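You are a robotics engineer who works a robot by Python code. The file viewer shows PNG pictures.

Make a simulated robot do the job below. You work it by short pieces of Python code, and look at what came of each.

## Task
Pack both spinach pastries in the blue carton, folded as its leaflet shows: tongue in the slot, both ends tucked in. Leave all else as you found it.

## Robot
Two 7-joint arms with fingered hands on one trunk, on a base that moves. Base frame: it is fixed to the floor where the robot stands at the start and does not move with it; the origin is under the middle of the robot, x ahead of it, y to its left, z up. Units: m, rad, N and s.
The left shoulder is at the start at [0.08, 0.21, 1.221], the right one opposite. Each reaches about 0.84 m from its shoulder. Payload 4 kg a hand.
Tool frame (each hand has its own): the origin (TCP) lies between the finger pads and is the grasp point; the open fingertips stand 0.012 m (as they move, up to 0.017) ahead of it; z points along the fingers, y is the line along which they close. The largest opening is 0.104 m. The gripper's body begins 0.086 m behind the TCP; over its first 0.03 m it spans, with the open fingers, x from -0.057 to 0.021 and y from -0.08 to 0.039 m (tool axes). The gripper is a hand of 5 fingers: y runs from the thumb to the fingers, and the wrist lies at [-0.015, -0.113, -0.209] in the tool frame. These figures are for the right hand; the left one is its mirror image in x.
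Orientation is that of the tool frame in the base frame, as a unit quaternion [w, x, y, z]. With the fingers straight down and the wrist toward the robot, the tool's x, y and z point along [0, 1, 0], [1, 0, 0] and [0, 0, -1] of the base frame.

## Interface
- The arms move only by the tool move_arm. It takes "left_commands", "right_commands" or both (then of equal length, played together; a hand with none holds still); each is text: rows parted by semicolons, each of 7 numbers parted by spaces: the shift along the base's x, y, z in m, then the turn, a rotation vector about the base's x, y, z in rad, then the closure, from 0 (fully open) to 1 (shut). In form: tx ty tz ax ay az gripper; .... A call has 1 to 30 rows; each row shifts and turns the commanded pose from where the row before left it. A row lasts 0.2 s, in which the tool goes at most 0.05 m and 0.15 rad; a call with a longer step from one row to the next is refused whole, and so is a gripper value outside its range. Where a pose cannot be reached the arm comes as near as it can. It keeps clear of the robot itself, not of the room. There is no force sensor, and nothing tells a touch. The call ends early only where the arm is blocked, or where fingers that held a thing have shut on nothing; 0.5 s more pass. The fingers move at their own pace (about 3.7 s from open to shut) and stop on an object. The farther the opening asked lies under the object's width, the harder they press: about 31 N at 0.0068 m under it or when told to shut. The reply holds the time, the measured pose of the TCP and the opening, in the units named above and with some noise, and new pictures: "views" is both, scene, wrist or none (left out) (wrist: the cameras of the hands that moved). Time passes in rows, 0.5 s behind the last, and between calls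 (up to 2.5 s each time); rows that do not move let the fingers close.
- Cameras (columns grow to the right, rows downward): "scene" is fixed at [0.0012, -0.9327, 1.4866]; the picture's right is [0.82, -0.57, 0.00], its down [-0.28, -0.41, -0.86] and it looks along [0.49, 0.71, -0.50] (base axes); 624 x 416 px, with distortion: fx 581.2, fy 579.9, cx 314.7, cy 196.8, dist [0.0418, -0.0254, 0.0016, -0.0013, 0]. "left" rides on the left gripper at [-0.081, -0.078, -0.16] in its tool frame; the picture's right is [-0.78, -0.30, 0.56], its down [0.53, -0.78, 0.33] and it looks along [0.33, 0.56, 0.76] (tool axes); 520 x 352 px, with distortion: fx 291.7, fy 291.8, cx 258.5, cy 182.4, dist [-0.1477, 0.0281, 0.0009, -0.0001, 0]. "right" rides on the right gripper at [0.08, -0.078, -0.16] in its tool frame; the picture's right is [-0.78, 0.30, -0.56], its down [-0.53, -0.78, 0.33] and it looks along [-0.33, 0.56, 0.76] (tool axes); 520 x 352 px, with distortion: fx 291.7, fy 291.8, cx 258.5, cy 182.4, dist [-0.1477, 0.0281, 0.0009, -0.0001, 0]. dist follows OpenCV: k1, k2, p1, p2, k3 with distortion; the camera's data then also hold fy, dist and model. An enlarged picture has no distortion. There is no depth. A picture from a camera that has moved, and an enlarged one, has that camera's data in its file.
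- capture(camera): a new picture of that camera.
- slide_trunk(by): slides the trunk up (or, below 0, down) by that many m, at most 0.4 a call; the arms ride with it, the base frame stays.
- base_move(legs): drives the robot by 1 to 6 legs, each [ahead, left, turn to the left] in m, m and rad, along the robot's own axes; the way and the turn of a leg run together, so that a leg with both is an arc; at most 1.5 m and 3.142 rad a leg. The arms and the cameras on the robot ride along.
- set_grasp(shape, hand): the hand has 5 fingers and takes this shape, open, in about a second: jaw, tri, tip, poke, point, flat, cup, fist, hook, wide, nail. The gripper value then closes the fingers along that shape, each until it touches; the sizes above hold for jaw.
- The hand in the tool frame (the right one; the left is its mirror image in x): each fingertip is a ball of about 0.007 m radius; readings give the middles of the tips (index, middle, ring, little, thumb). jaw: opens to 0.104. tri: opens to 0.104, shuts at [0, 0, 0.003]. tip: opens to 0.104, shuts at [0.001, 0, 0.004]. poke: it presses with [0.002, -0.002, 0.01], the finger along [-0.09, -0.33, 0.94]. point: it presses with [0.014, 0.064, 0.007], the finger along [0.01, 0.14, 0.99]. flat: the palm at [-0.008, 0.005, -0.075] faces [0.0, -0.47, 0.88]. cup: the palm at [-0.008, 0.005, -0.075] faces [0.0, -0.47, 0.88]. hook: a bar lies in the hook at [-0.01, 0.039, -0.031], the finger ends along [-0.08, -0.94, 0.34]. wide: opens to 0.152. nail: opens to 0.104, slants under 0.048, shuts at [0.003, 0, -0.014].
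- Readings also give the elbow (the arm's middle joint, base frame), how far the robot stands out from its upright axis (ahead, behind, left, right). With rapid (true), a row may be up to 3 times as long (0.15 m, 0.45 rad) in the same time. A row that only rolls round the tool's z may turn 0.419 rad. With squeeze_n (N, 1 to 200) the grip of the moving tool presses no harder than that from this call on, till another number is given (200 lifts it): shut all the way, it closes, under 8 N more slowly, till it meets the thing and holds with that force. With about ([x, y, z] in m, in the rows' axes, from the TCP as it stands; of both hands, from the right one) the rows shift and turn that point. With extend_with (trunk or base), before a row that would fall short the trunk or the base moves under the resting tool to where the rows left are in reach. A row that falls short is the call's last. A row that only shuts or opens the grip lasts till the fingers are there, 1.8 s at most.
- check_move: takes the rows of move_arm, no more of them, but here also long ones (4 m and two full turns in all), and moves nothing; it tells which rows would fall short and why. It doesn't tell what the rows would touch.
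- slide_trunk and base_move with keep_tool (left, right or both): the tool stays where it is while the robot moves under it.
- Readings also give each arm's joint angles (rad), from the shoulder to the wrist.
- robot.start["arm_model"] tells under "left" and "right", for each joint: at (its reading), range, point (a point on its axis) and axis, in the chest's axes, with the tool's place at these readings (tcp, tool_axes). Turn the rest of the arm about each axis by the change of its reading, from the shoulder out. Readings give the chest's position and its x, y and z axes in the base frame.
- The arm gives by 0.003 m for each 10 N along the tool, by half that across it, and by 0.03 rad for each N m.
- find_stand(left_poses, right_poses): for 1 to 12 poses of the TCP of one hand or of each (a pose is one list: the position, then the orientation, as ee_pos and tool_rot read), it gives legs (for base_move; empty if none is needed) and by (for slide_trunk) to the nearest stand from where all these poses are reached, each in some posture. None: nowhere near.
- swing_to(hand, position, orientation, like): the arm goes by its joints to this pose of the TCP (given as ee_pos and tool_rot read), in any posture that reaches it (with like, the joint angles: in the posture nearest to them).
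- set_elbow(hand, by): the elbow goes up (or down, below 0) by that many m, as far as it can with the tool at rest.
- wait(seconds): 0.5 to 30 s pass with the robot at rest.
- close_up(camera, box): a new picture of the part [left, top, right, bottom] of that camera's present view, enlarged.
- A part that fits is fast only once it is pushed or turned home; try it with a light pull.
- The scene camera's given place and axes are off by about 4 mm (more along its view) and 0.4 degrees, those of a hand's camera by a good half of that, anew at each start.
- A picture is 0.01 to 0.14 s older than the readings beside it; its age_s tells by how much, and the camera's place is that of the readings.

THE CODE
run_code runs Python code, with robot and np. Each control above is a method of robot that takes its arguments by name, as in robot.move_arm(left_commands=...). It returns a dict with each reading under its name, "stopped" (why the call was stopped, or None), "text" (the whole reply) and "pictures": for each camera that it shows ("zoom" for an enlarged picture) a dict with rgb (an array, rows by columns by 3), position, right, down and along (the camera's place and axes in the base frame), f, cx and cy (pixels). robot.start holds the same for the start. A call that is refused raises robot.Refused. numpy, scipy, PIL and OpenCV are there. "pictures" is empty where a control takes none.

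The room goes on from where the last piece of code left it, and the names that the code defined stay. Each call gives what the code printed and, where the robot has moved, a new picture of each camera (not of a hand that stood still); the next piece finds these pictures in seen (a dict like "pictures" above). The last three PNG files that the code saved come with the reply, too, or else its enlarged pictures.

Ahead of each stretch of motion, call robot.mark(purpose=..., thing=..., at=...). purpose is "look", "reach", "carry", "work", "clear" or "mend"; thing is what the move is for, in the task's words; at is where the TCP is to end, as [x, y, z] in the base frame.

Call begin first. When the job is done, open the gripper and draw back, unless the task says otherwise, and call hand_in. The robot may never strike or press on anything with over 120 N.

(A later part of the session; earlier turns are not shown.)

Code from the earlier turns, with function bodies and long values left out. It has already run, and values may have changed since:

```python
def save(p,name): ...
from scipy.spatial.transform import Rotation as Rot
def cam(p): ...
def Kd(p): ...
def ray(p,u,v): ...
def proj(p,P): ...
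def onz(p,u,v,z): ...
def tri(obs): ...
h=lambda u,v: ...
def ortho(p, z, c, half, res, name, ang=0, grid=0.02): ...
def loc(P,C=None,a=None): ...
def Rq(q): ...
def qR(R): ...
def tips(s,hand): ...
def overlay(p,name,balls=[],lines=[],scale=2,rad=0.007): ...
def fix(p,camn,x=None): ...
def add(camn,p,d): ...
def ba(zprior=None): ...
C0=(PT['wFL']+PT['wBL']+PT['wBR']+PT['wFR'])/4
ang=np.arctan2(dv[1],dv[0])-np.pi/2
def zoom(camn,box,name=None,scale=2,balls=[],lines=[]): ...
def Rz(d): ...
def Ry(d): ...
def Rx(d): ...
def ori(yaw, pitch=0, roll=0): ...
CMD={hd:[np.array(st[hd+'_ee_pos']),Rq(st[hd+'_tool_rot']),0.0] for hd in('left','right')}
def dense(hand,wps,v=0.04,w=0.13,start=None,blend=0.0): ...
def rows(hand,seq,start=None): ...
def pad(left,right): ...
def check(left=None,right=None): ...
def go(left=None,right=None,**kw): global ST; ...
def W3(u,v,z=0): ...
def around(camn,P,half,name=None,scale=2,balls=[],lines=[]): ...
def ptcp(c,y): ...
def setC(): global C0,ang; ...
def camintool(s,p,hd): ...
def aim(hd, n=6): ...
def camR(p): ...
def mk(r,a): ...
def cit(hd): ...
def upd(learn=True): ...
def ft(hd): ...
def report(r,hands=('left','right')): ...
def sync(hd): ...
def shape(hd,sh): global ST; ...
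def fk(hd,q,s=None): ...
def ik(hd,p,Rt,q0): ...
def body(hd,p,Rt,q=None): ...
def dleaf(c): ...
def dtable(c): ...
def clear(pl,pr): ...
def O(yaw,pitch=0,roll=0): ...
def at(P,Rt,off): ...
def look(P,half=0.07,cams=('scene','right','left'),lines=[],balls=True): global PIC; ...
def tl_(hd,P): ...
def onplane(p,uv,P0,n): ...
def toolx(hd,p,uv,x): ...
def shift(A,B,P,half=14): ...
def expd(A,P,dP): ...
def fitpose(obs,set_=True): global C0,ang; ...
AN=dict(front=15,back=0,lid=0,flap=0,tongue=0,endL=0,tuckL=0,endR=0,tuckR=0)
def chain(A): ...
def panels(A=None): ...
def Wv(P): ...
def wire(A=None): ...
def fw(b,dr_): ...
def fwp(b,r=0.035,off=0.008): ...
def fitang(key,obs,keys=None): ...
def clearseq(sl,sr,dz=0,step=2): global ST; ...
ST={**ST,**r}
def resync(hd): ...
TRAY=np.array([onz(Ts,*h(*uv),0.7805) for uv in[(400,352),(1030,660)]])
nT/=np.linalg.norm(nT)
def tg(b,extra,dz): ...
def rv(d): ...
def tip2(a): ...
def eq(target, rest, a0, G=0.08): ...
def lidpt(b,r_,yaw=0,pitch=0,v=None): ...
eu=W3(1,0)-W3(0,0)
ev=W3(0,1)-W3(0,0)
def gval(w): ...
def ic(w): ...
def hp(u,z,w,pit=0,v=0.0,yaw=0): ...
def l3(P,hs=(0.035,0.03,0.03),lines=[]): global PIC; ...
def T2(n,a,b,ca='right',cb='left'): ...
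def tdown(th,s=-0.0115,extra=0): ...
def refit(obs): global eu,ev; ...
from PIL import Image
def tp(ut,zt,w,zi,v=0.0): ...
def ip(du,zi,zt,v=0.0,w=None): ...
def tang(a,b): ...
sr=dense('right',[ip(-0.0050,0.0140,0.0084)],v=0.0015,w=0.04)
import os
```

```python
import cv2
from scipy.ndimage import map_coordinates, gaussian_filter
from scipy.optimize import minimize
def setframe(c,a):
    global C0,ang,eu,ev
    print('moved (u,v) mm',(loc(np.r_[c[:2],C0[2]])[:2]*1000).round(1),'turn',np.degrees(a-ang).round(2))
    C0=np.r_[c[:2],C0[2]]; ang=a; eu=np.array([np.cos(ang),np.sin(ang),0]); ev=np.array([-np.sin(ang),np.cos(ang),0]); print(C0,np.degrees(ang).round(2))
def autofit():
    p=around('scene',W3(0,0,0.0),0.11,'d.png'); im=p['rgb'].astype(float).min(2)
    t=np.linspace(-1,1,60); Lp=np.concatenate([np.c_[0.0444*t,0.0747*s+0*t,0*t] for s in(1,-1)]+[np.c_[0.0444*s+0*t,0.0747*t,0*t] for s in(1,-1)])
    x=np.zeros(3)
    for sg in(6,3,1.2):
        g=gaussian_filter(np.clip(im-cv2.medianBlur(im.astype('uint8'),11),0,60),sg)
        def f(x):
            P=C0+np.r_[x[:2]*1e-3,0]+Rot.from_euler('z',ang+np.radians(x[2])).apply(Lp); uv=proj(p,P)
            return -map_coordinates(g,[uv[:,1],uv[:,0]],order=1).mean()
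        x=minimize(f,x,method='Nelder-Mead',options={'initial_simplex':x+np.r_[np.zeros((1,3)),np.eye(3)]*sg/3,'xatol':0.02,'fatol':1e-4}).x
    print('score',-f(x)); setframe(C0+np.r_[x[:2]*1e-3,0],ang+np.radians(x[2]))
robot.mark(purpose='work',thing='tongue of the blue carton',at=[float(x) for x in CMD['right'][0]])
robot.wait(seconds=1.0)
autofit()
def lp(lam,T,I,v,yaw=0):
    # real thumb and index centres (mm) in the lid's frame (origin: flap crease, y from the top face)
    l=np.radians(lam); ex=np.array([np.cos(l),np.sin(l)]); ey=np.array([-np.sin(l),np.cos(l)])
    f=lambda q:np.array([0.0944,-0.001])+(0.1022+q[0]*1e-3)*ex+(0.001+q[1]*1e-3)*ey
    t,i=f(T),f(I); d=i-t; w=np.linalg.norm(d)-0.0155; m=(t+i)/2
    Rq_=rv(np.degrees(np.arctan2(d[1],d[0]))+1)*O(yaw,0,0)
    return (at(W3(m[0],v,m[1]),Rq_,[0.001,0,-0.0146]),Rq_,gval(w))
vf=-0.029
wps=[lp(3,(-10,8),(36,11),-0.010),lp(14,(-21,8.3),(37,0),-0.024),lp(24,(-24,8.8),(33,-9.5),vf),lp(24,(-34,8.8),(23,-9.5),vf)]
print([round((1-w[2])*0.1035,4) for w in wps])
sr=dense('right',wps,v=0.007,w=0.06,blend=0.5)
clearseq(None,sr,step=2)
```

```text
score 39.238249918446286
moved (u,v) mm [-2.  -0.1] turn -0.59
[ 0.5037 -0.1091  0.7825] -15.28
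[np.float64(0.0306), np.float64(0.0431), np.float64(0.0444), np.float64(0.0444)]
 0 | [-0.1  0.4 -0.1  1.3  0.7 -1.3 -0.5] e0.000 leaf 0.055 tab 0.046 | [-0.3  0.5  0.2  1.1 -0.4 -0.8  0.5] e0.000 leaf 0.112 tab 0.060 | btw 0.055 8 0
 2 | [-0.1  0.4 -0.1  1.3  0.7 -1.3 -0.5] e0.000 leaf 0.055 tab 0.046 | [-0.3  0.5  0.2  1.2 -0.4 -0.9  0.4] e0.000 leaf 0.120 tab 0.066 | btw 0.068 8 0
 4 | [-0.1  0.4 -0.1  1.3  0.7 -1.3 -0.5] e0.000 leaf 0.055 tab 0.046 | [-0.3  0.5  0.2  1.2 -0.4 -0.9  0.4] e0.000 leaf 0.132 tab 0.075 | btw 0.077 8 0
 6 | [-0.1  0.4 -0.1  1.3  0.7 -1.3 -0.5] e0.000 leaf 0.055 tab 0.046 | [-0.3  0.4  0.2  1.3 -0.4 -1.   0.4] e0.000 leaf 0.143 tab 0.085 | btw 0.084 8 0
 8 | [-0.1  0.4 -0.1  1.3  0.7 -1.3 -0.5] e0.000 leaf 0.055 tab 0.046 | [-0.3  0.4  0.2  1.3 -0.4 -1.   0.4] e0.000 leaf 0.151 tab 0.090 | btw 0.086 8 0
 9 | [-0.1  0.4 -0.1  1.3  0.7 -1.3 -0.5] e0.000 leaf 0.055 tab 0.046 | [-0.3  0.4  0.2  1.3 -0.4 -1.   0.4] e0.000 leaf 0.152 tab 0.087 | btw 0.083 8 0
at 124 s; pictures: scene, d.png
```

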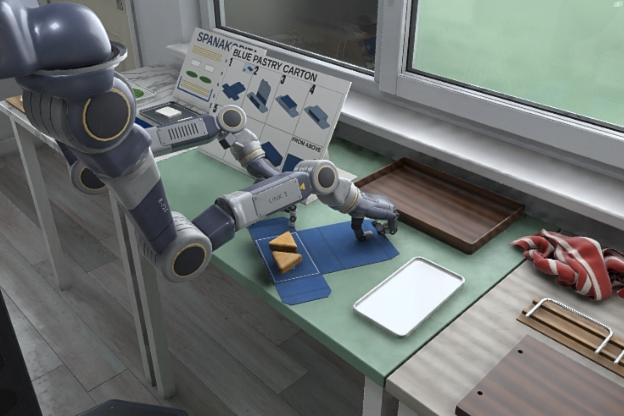

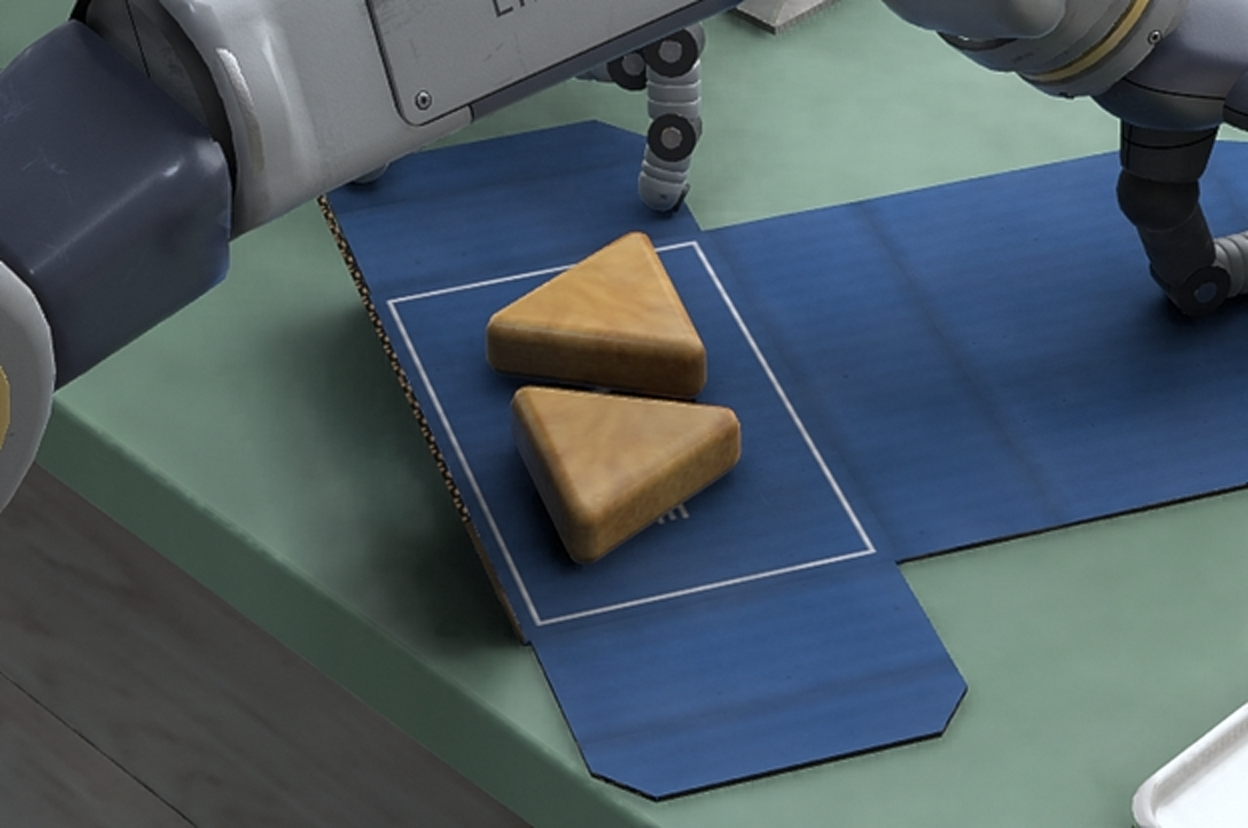

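```python
wps[0]=lp(3,(-10,8),(37,11),-0.004)
sr=dense('right',wps,v=0.007,w=0.06,blend=0.4)
robot.mark(purpose='reach',thing='flap of the blue carton',at=[float(x) for x in sr[-1][0]])
go(right=sr)
print([ (loc(p)*1000).round(1) for p in ft('right')[[0,4]]],ST['right_fingertips'])
AN.update(lid=24,flap=3,tongue=83)
l3(W3(0.195,-0.02,0.05),(0.05,0.045,0.05),lines=wire())
```

```text
right pos [ 0.6739 -0.1864  0.8072] err mm [0.3 0.2 0.3] rot [-0.003  0.001  0.005] w 0.0436 q [-0.28  0.39  0.23  1.35 -0.35 -0.99  0.38]
[array([211.5, -28. ,  41.9]), array([153. , -28.5,  36.2])] [[0.0016, 0.0289, -0.0137], [-0.0076, -0.0041, -0.0465], [-0.0248, -0.0069, -0.0554], [-0.037, -0.0075, -0.0614], [0.0014, -0.0299, -0.0154]]
at 127 s; pictures: scene, right, a.png, b.png, c.png
```

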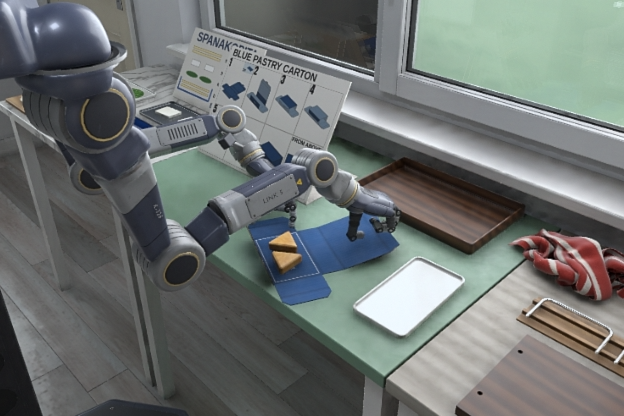

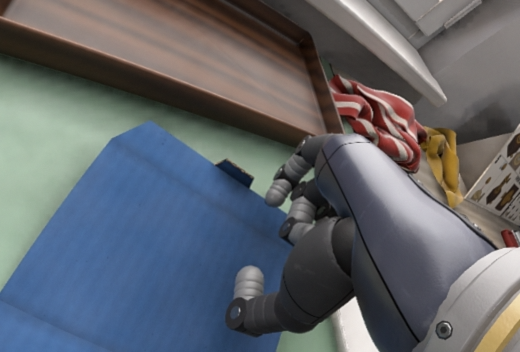

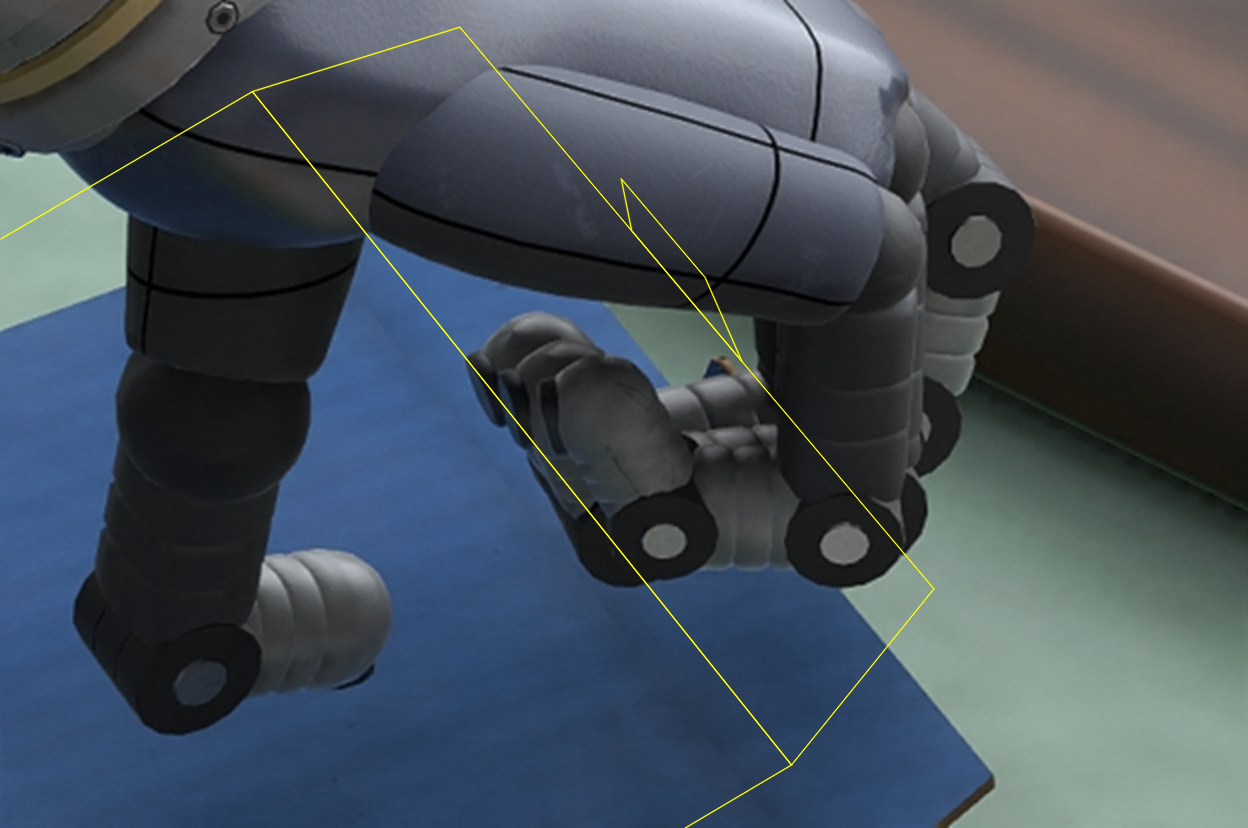

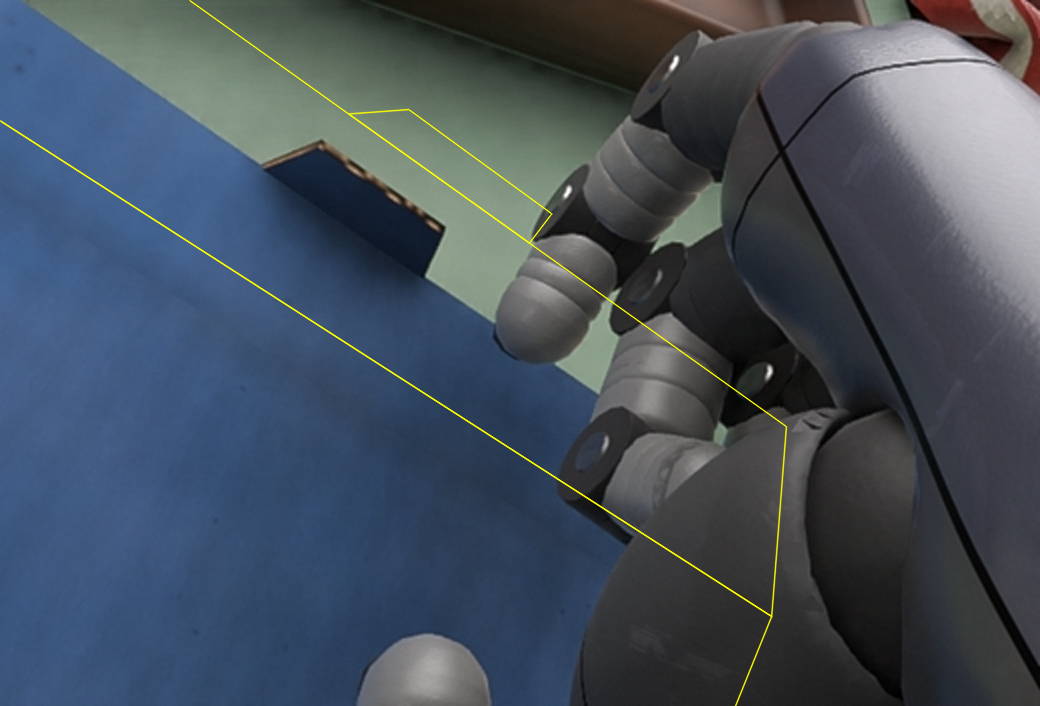

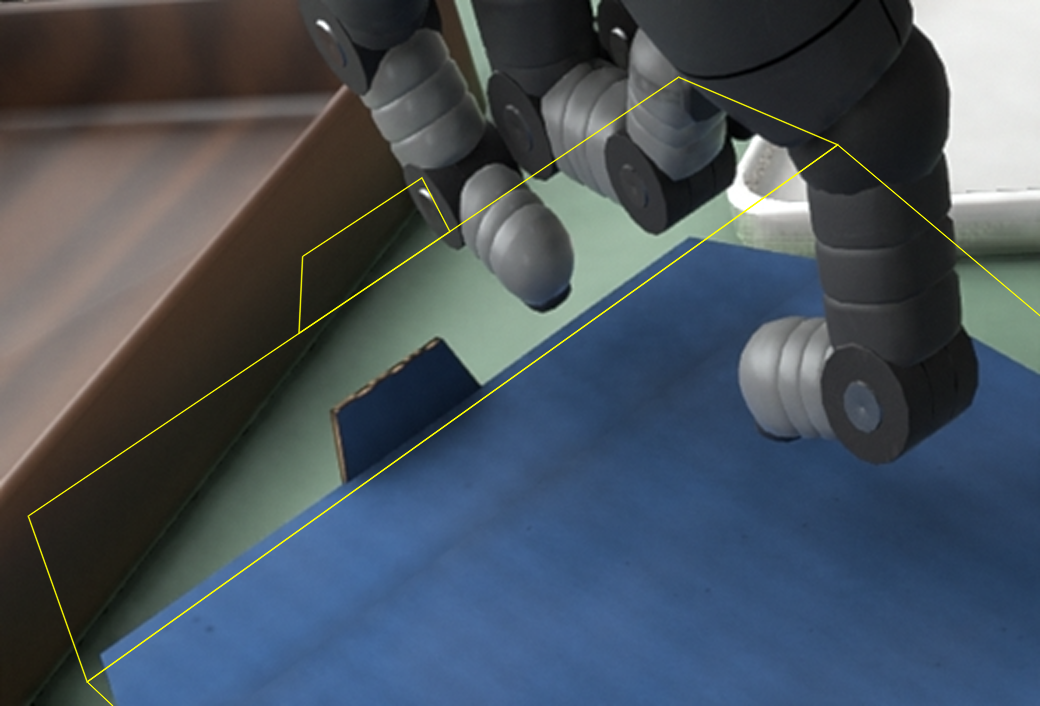

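```python
tang(T2('baseL',(263,167),(343,482),'right','left'),T2('tipL',(323,143),(334,411),'right','left'))
tang(T2('baseR',(425,277),(481,387),'right','left'),T2('tipR',(444,230),(439,339),'right','left'))
T2('cornerR',(992,779),(690,237),'scene','left')
fitang('lid',[(PIC['scene'],(992,779),'flap',2),(PIC['left'],(690,237),'flap',2),(PIC['left'],(101,655),'flap',1)])
AN['tongue']=75
l3(W3(0.14,0,0.02),(0.11,0,0.11),lines=wire())
```

```text
baseL [0.2181 0.0163 0.0256] [0.0004, 0.0004] tool [0.0463 0.0337 0.0031]
tipL [0.2199 0.0119 0.0352] [0.0006, 0.0006] tool [ 0.0419  0.0367 -0.0062]
angle 79.4 len 0.0098
baseR [ 0.2188 -0.0153  0.0248] [0.0007, 0.0007] tool [0.0147 0.0342 0.004 ]
tipR [ 0.2195 -0.0111  0.0352] [0.0007, 0.0007] tool [ 0.0189  0.0363 -0.0063]
angle 85.9 len 0.0105
cornerR [ 0.2202 -0.0691  0.0239] [0.0001, 0.0001] tool [-0.0391  0.0356  0.005 ]
{'lid': 10.7} [-0.7 -0.7 -0.9  0.5 -0.8  0.7]
at 127 s; pictures: a.png, c.png
```

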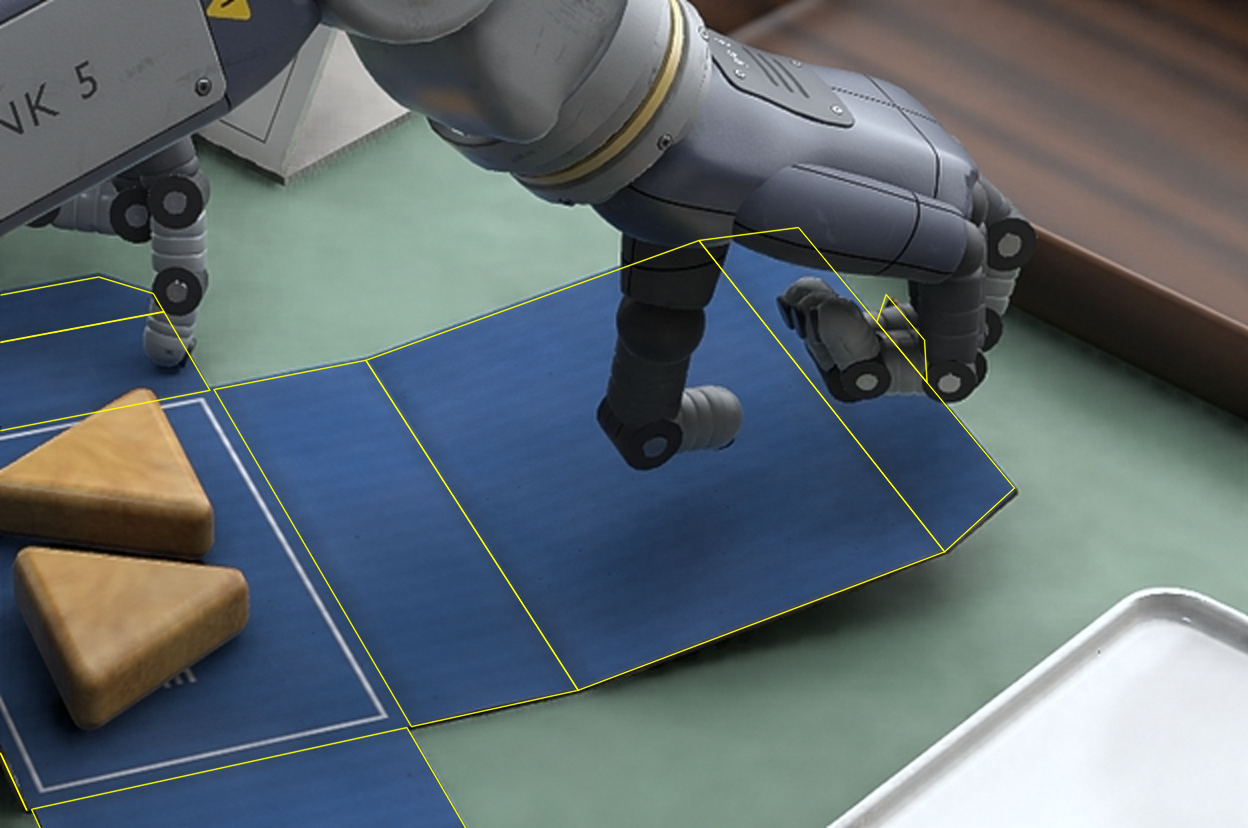

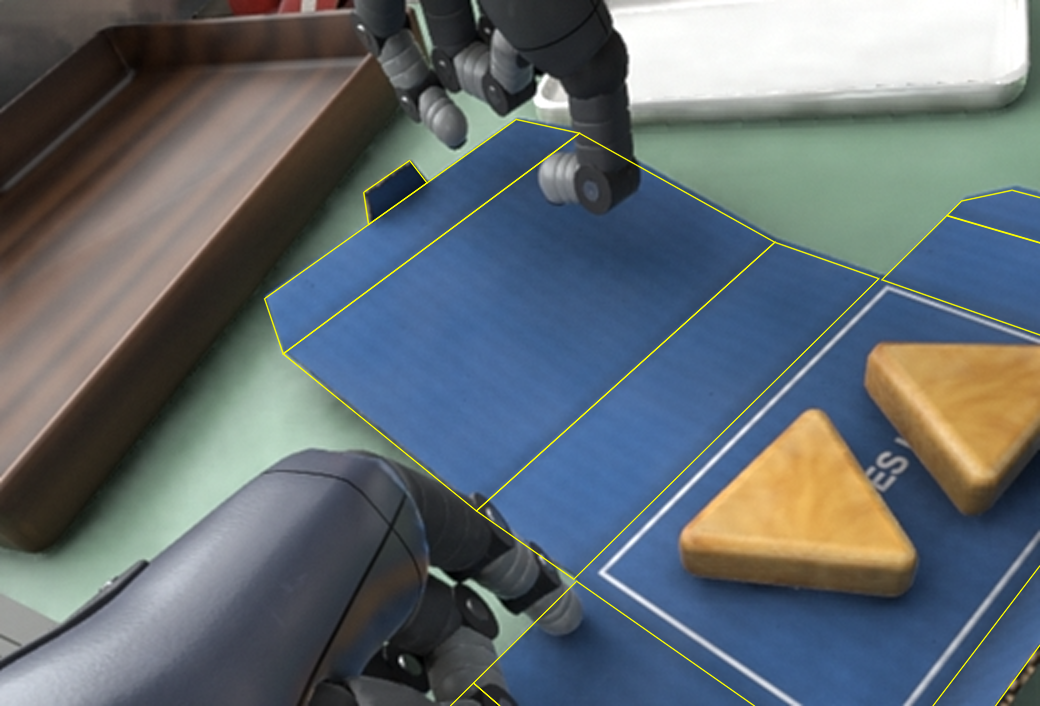

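```python
def snap(P,half,name,cam='scene'):
    return around(cam,P,half,name,lines=wire())
p1=around('left',W3(0.22,0.0,0.03),0.03,'d.png'); q1=around('scene',W3(0.22,-0.068,0.024),0.03,'d.png')
robot.wait(seconds=6)
p2=around('left',W3(0.22,0.0,0.03),0.03,'d.png'); q2=around('scene',W3(0.22,-0.068,0.024),0.03,'d.png')
def mix(a,b,n):
    A=a['rgb'].mean(2); B=b['rgb'].mean(2); Image.fromarray(np.clip(np.dstack([A,B,B])*1.5,0,255).astype('uint8')).resize((A.shape[1]*2,A.shape[0]*2)).save(n)
mix(p1,p2,'c.png'); mix(q1,q2,'b.png')
PIC['scene']=snap(W3(-0.05,-0.03,0.02),0.07,'a.png')
```

```text
at 133 s; pictures: scene, c.png, b.png, a.png
```

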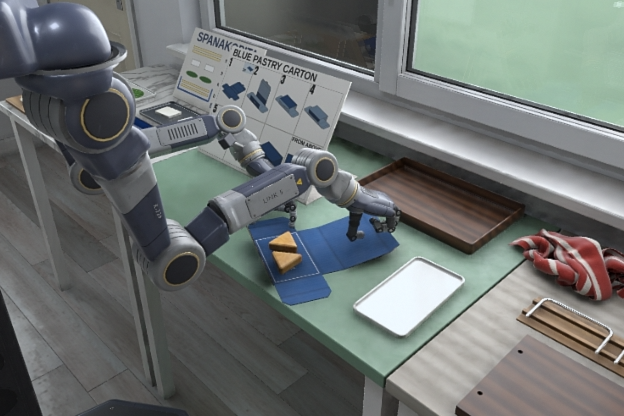

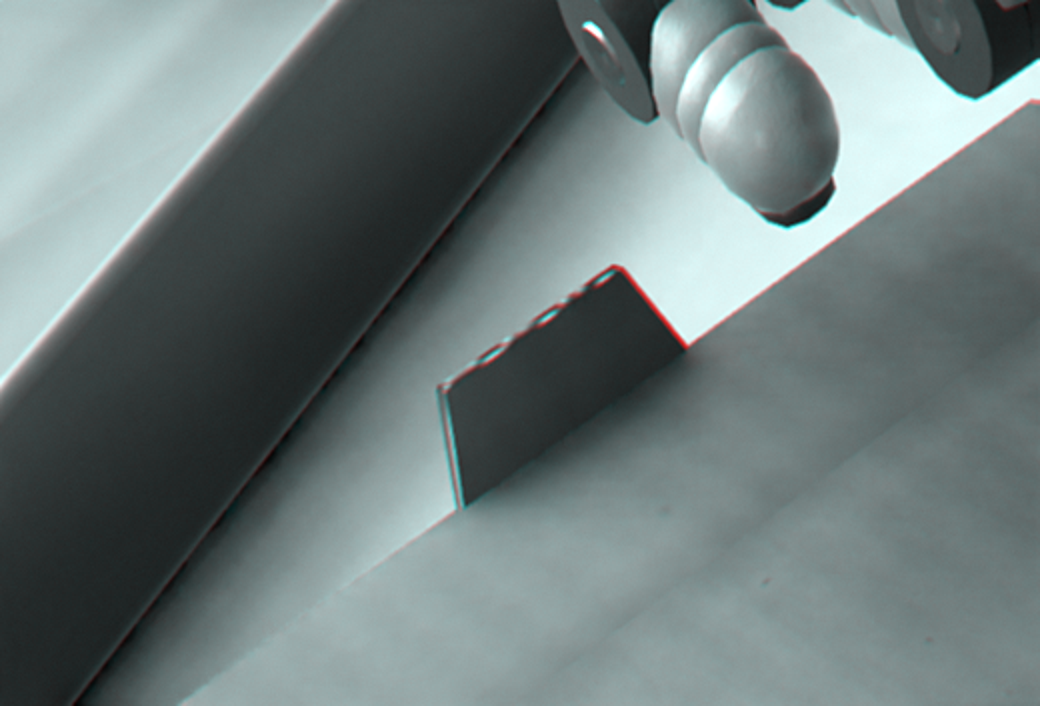

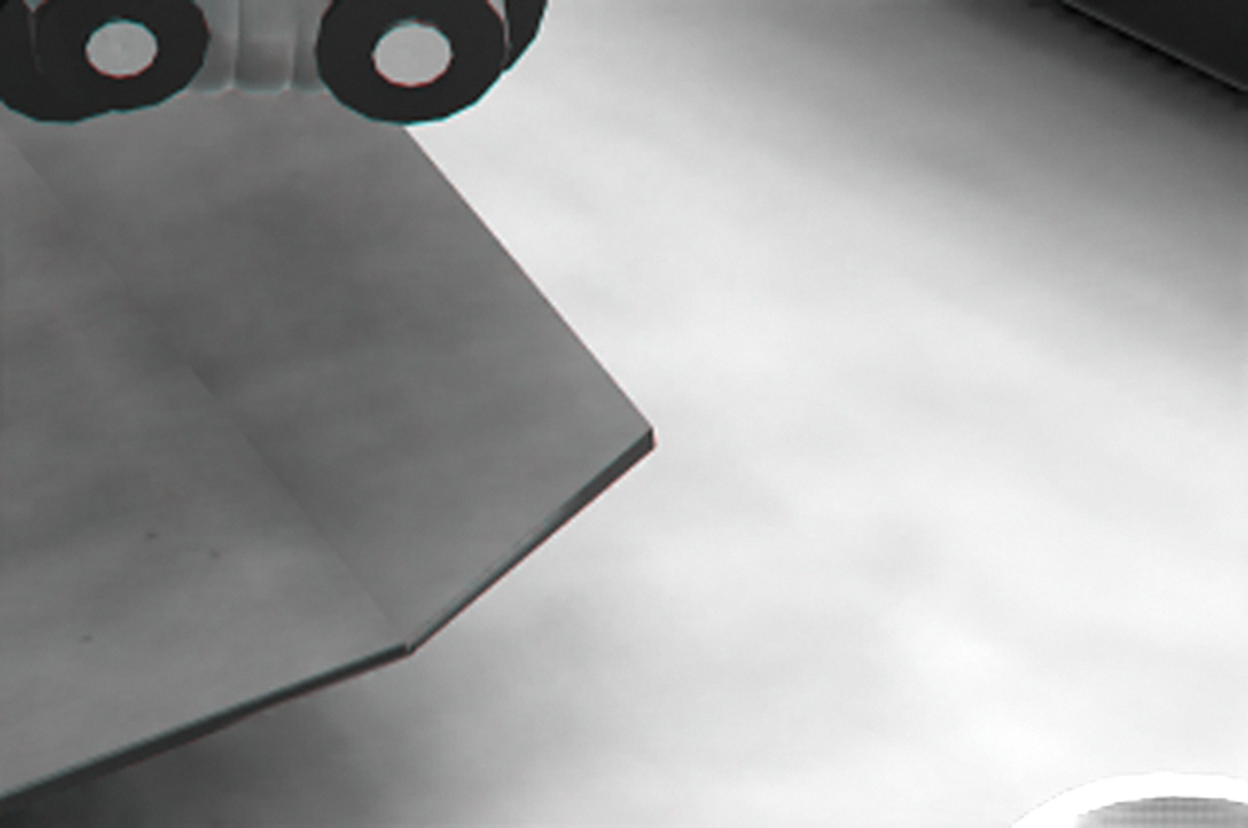

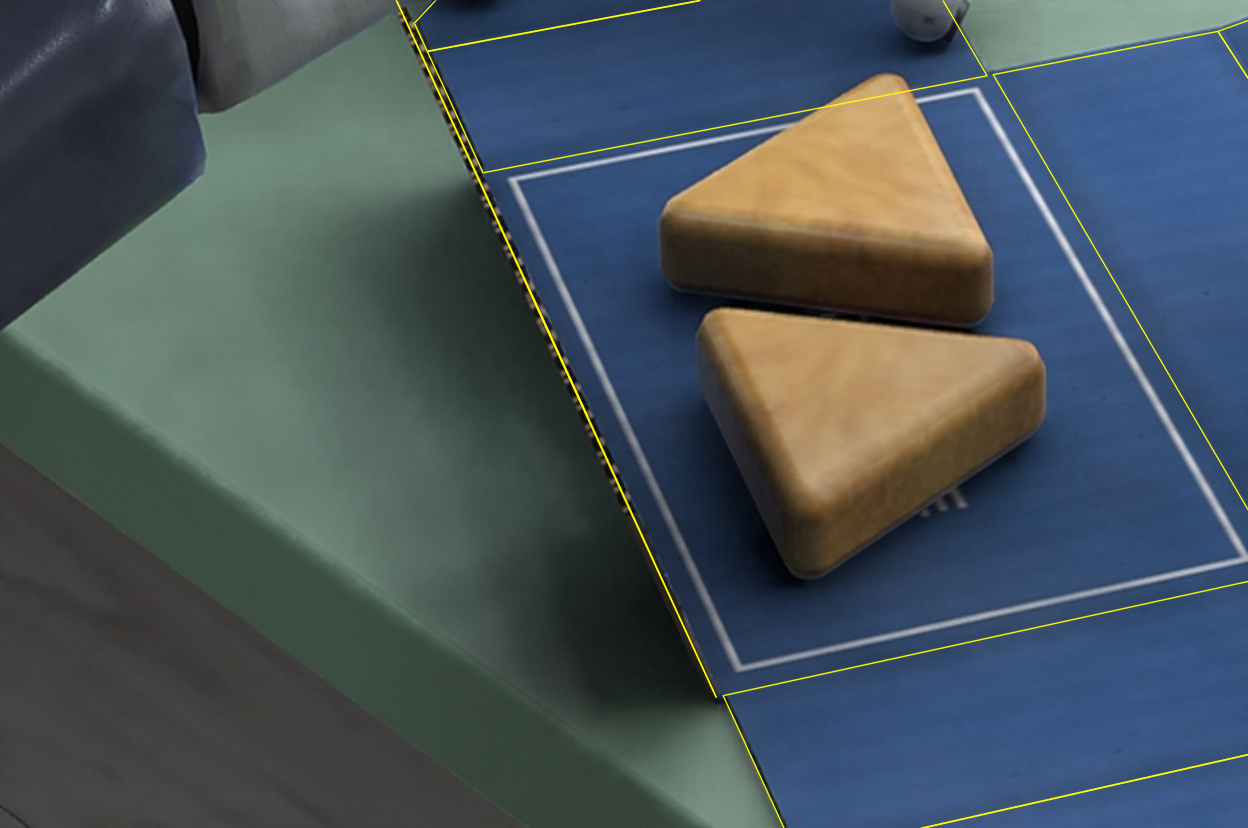

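```python
wps=[lp(10.7,(-21,13),(38,11),vf),lp(10.7,(-21,9),(36,-9.5),vf),lp(10.7,(-34.5,9),(22.5,-9.5),vf)]
s1=dense('right',wps,v=0.008,w=0.07,blend=0.4)
s2=dense('right',[lp(5,(-34.5,8),(24.5,-0.5),vf),lp(0,(-34.5,5.5),(25,11),vf)],v=0.005,w=0.05,start=s1[-1])
print([round((1-w[2])*0.1035,4) for w in s1+s2])
sr=[(p,R_,CMD['right'][2]) for p,R_,g in s1+s2]
clearseq(None,sr,step=2); check(right=sr)
robot.mark(purpose='work',thing='flap of the blue carton',at=[float(x) for x in sr[-1][0]])
go(right=sr)
print([ (loc(p)*1000).round(1) for p in ft('right')[[0,4]]],ST['right_fingertips'])
AN.update(lid=0,flap=42,tongue=73)
l3(W3(0.195,-0.02,0.015),(0.05,0.045,0.05),lines=wire())
```

```text
[0.0441, 0.0438, 0.0436, 0.0438, 0.044, 0.0442, 0.0444, 0.0444, 0.0444, 0.0442, 0.0441, 0.0442, 0.0442, 0.0443]
 0 | [-0.1  0.4 -0.1  1.3  0.7 -1.3 -0.5] e0.000 leaf 0.055 tab 0.046 | [-0.3  0.4  0.2  1.3 -0.4 -1.   0.4] e0.000 leaf 0.148 tab 0.084 | btw 0.081 8 0
 2 | [-0.1  0.4 -0.1  1.3  0.7 -1.3 -0.5] e0.000 leaf 0.055 tab 0.046 | [-0.3  0.4  0.2  1.3 -0.4 -0.9  0.4] e0.000 leaf 0.142 tab 0.079 | btw 0.080 8 0
 4 | [-0.1  0.4 -0.1  1.3  0.7 -1.3 -0.5] e0.000 leaf 0.055 tab 0.046 | [-0.2  0.5  0.2  1.2 -0.3 -1.   0.3] e0.000 leaf 0.139 tab 0.079 | btw 0.095 8 0
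 6 | [-0.1  0.4 -0.1  1.3  0.7 -1.3 -0.5] e0.000 leaf 0.055 tab 0.046 | [-0.2  0.6  0.3  1.1 -0.3 -1.1  0.3] e0.000 leaf 0.135 tab 0.073 | btw 0.109 8 0
 8 | [-0.1  0.4 -0.1  1.3  0.7 -1.3 -0.5] e0.000 leaf 0.055 tab 0.046 | [-0.2  0.6  0.3  1.1 -0.3 -1.2  0.3] e0.000 leaf 0.137 tab 0.069 | btw 0.101 8 0
10 | [-0.1  0.4 -0.1  1.3  0.7 -1.3 -0.5] e0.000 leaf 0.055 tab 0.046 | [-0.2  0.5  0.3  1.2 -0.3 -1.1  0.3] e0.000 leaf 0.136 tab 0.065 | btw 0.087 8 0
12 | [-0.1  0.4 -0.1  1.3  0.7 -1.3 -0.5] e0.000 leaf 0.055 tab 0.046 | [-0.3  0.4  0.2  1.2 -0.3 -1.   0.4] e0.000 leaf 0.136 tab 0.061 | btw 0.074 8 0
13 | [-0.1  0.4 -0.1  1.3  0.7 -1.3 -0.5] e0.000 leaf 0.055 tab 0.046 | [-0.3  0.4  0.2  1.2 -0.4 -0.9  0.4] e0.000 leaf 0.136 tab 0.058 | btw 0.068 8 0
14 rows: every row is in reach
right fingertips at the last pose, as now bent (base frame): [[0.709, -0.194, 0.793], [0.671, -0.194, 0.822], [0.663, -0.209, 0.83], [0.658, -0.22, 0.836], [0.652, -0.179, 0.788]]
right pos [ 0.6828 -0.188   0.7791] err mm [0.4 1.  2.9] rot [0.001 0.007 0.001] w 0.04 q [-0.26  0.41  0.23  1.23 -0.36 -0.92  0.39]
[array([220.8, -27.6,  12.4]), array([166.7, -28.2,   9.8])] [[0.0013, 0.0287, -0.0129], [-0.0089, -0.0042, -0.0533], [-0.0251, -0.0073, -0.0617], [-0.0365, -0.0084, -0.0669], [0.0008, -0.0254, -0.0158]]
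at 136 s; pictures: scene, right, a.png, b.png, c.png
```

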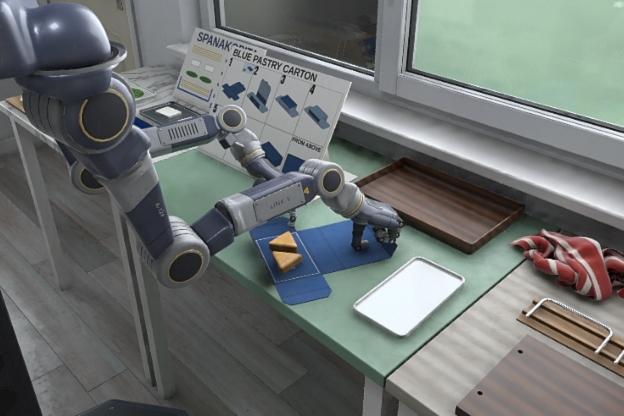

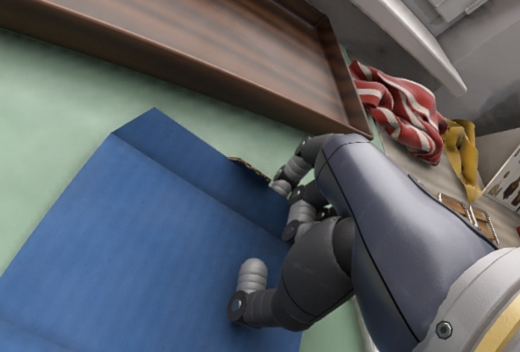

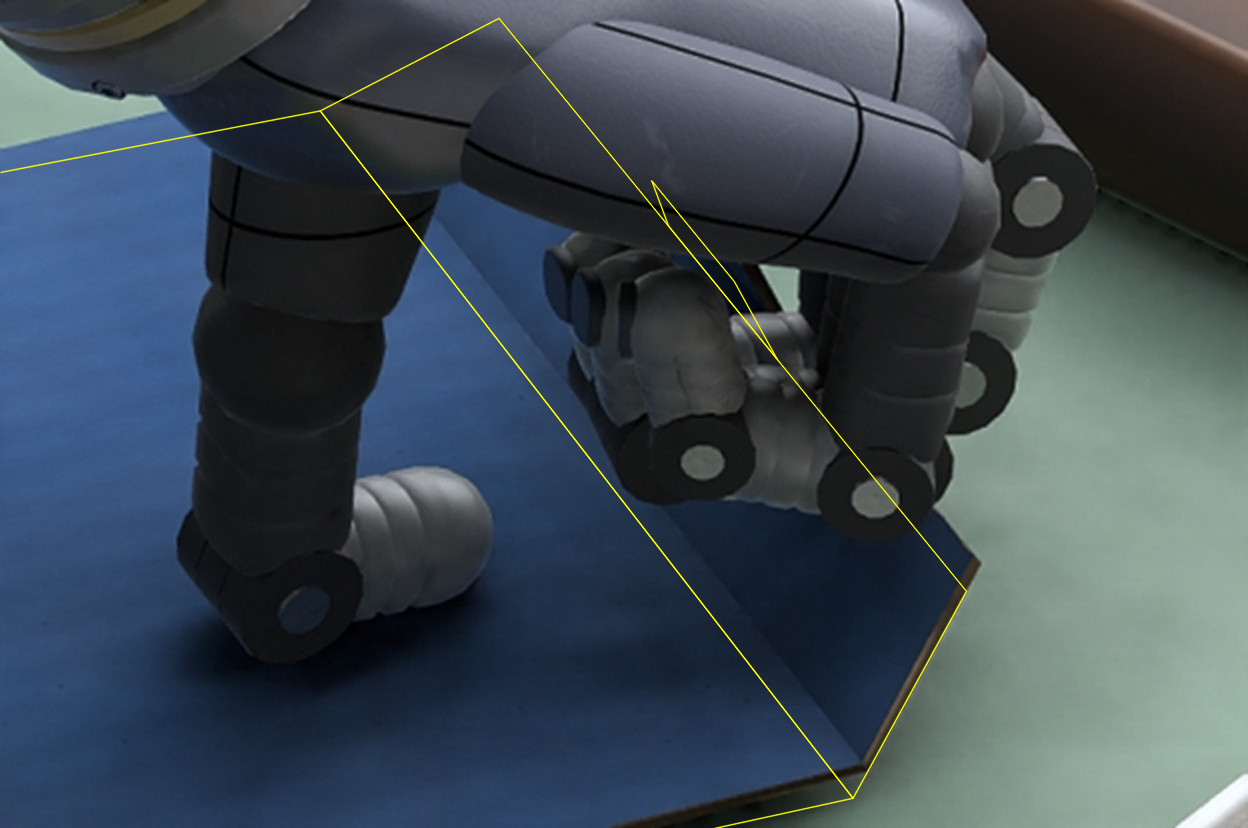

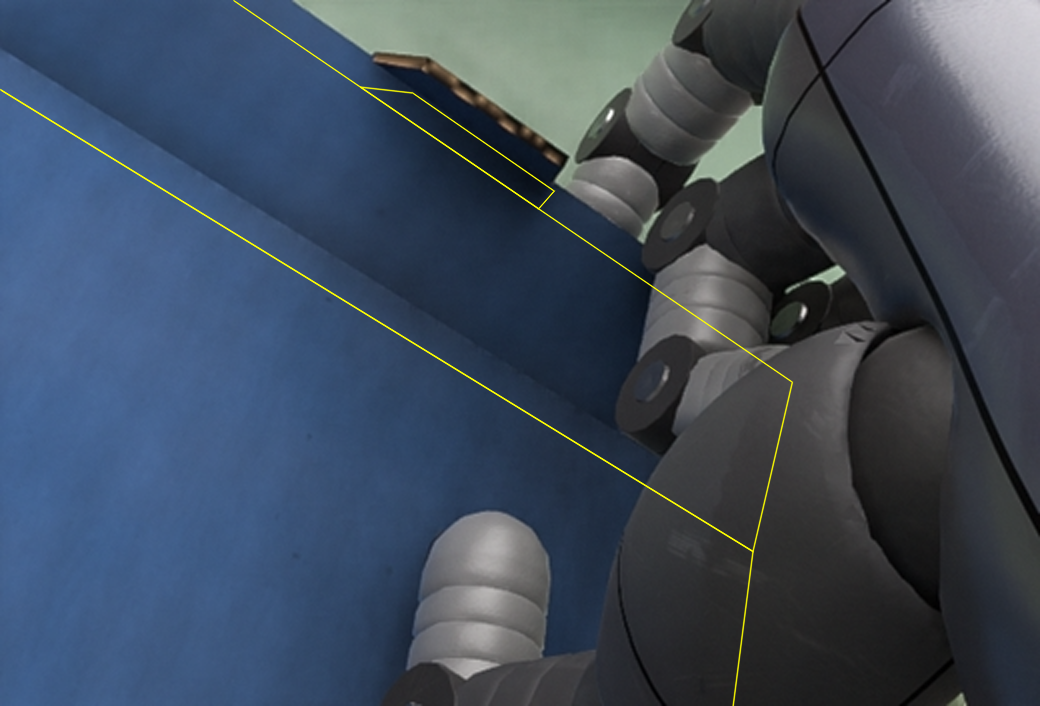

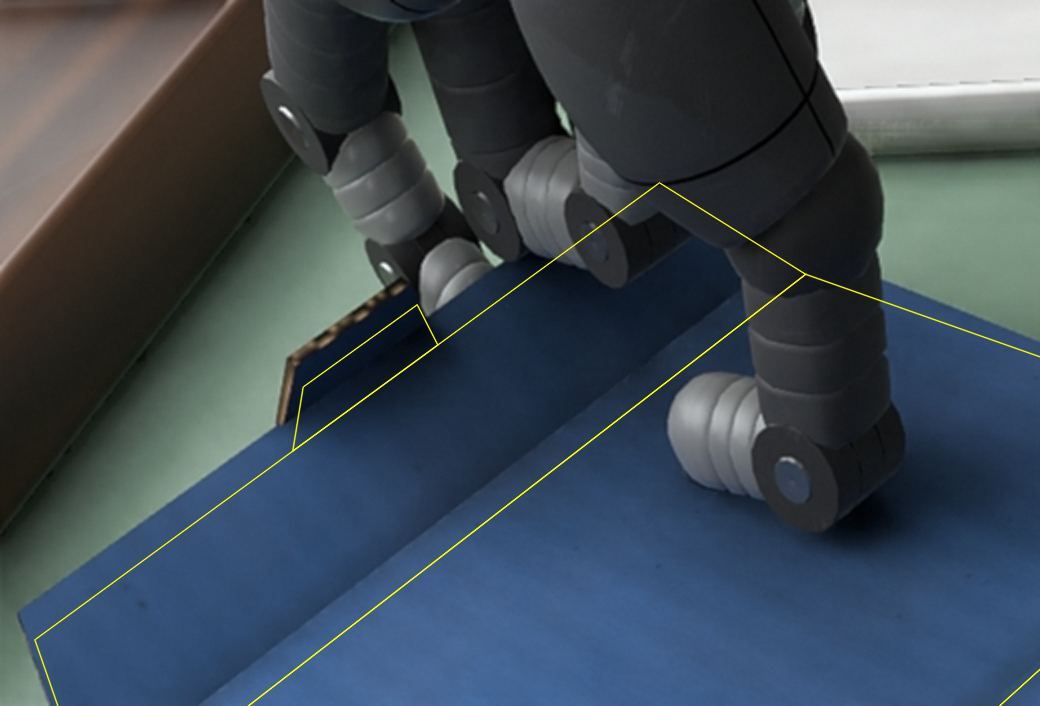

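```python
Hc=onplane(PIC['scene'],h(864,766),W3(0,-0.0797,0),ev); Ec=onplane(PIC['scene'],h(976,560),W3(0,-0.068,0),ev)
print(loc(Hc),loc(Ec)); tang(loc(Hc),loc(Ec))
tang(T2('baseL',(374,58),(282,424),'right','left'),T2('tipL',(427,64),(292,360),'right','left'))
autofit()
```

```text
[ 0.1387 -0.0797  0.0711] [ 0.1506 -0.068   0.0751]
angle 18.6 len 0.0126
baseL [0.2168 0.0162 0.0209] [0.001, 0.001] tool [ 0.0462  0.0262 -0.0245]
tipL [0.2123 0.0124 0.0307] [0.0009, 0.0009] tool [ 0.0424  0.0227 -0.0347]
angle 115.0 len 0.0108
score 39.558264988884964
moved (u,v) mm [ 0.3 -0.2] turn 0.1
[ 0.504  -0.1094  0.7825] -15.18
at 136 s; pictures: d.png
```

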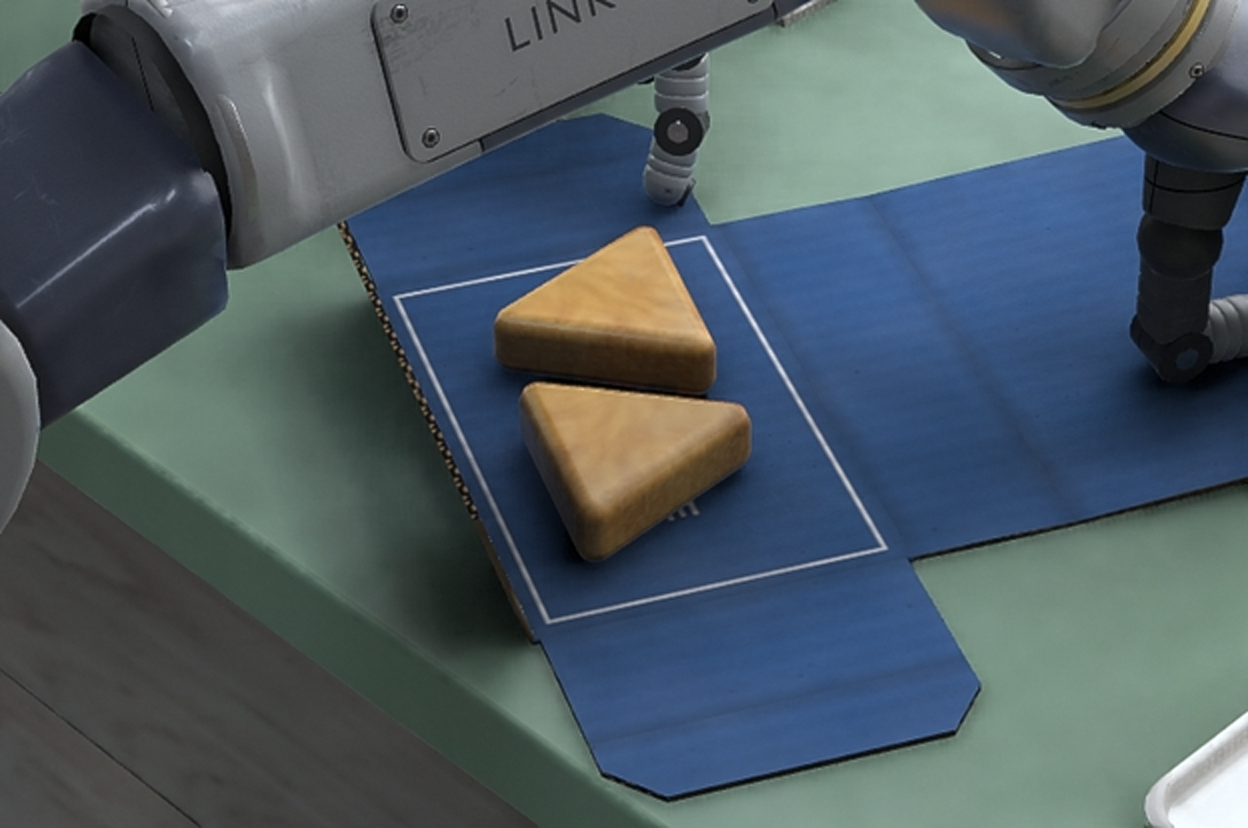

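```python
wps=[lp(0,(-35,4.0),(21,19.0),vf),lp(0,(-35.5,5.6),(14.5,23.5),vf),lp(0,(-36,6.4),(7.7,25),vf),lp(0,(-36,6.8),(3.0,24.8),vf)]
print([(round((1-w[2])*0.1035,4),np.degrees(np.arcsin(w[1].apply([0,1,0])[2])).round(1)) for w in wps])
sr=dense('right',wps,v=0.0022,w=0.05)
clearseq(None,sr,step=3); check(right=sr)
robot.mark(purpose='work',thing='flap of the blue carton',at=[float(x) for x in sr[-1][0]])
r=go(right=sr)
print([ (loc(p)*1000).round(1) for p in ft('right')[[0,4]]],ST['right_fingertips'])
AN.update(lid=0,flap=98,tongue=73)
l3(W3(0.19,-0.02,0.015),(0.05,0.045,0.05),lines=wire())
```

```text
[(np.float64(0.0425), np.float64(16.0)), (np.float64(0.0376), np.float64(20.7)), (np.float64(0.032), np.float64(24.1)), (np.float64(0.0275), np.float64(25.8))]
 0 | [-0.1  0.4 -0.1  1.3  0.7 -1.3 -0.5] e0.000 leaf 0.055 tab 0.046 | [-0.3  0.4  0.2  1.2 -0.4 -0.9  0.4] e0.000 leaf 0.137 tab 0.056 | btw 0.062 8 0
 3 | [-0.1  0.4 -0.1  1.3  0.7 -1.3 -0.5] e0.000 leaf 0.055 tab 0.046 | [-0.3  0.3  0.2  1.3 -0.5 -0.7  0.6] e0.000 leaf 0.140 tab 0.052 | btw 0.048 8 0
 6 | [-0.1  0.4 -0.1  1.3  0.7 -1.3 -0.5] e0.000 leaf 0.055 tab 0.046 | [-0.3  0.2  0.2  1.3 -0.7 -0.6  0.7] e0.000 leaf 0.144 tab 0.048 | btw 0.038 8 0
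 7 | [-0.1  0.4 -0.1  1.3  0.7 -1.3 -0.5] e0.000 leaf 0.055 tab 0.046 | [-0.4  0.2  0.2  1.3 -0.8 -0.6  0.8] e0.000 leaf 0.145 tab 0.046 | btw 0.036 8 0
8 rows: every row is in reach
right fingertips at the last pose, as now bent (base frame): [[0.696, -0.191, 0.809], [0.648, -0.188, 0.832], [0.637, -0.202, 0.837], [0.632, -0.212, 0.842], [0.648, -0.178, 0.789]]
STOPPED clock: 138.9
left_ee_pos: [0.5395, 0.0021, 0.795]
left_tool_rot: [0.083, 0.901, 0.377, -0.2]
left_grip_width: 0.075
left_shape: tip
left_fingertips: [[0.0003, 0.0436, 0.0041], [0.0095, -0.0037, -0.047], [0.025, -0.0066, -0.0548], [0.0372, -0.0083, -0.0625], [-0.0002, -0.0439, 0.004]]
left_joint angles: [-0.11, 0.354, -0.052, 1.304, 0.714, -1.34, -0.525]
left_elbow: [0.237, 0.2006, 0.9332]
right_ee_pos: [0.6778, -0.1858, 0.7934]
right_tool_rot: [0.176, 0.773, 0.594, 0.137]
right_grip_width: 0.0308
right_shape: nail
right_fingertips: [[0.0021, 0.022, -0.0127], [-0.0089, -0.0038, -0.0473], [-0.025, -0.0074, -0.0543], [-0.0357, -0.0076, -0.0618], [0.0023, -0.0232, -0.0149]]
right_joint angles: [-0.349, 0.202, 0.22, 1.34, -0.714, -0.579, 0.777]
right_elbow: [0.1869, -0.1951, 0.9247]
right joints allow a turn about the tool's z of: [2.618, -0.175]
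trunk travel left (down, up): [-0.596, 0.244]
robot x, y, heading: [0.068, -0.0006, 0.009]
stands out: [0.65, 0.27, 0.281, 0.293]
chest position: [0.0731, 0.0004, 1.2207]
chest axes: [[1.0, 0.0019, -0.0021], [-0.0019, 1.0, 0.0001], [0.0021, 0.0, 1.0]]
stopped in row 8 (right hand): the held thing left the tool; the commanded pose is now the measured one
right pos [ 0.6781 -0.1864  0.7922] err mm [2.  0.7 7.1] rot [0.004 0.001 0.006] w 0.0308 q [-0.35  0.2   0.22  1.34 -0.71 -0.58  0.78]
[array([202.5, -26.6,  30.8]), array([160.8, -26.7,  13.2])] [[0.0021, 0.022, -0.0127], [-0.0089, -0.0038, -0.0473], [-0.025, -0.0074, -0.0543], [-0.0357, -0.0076, -0.0618], [0.0023, -0.0232, -0.0149]]
at 139 s; pictures: scene, right, left, a.png, b.png, c.png
```

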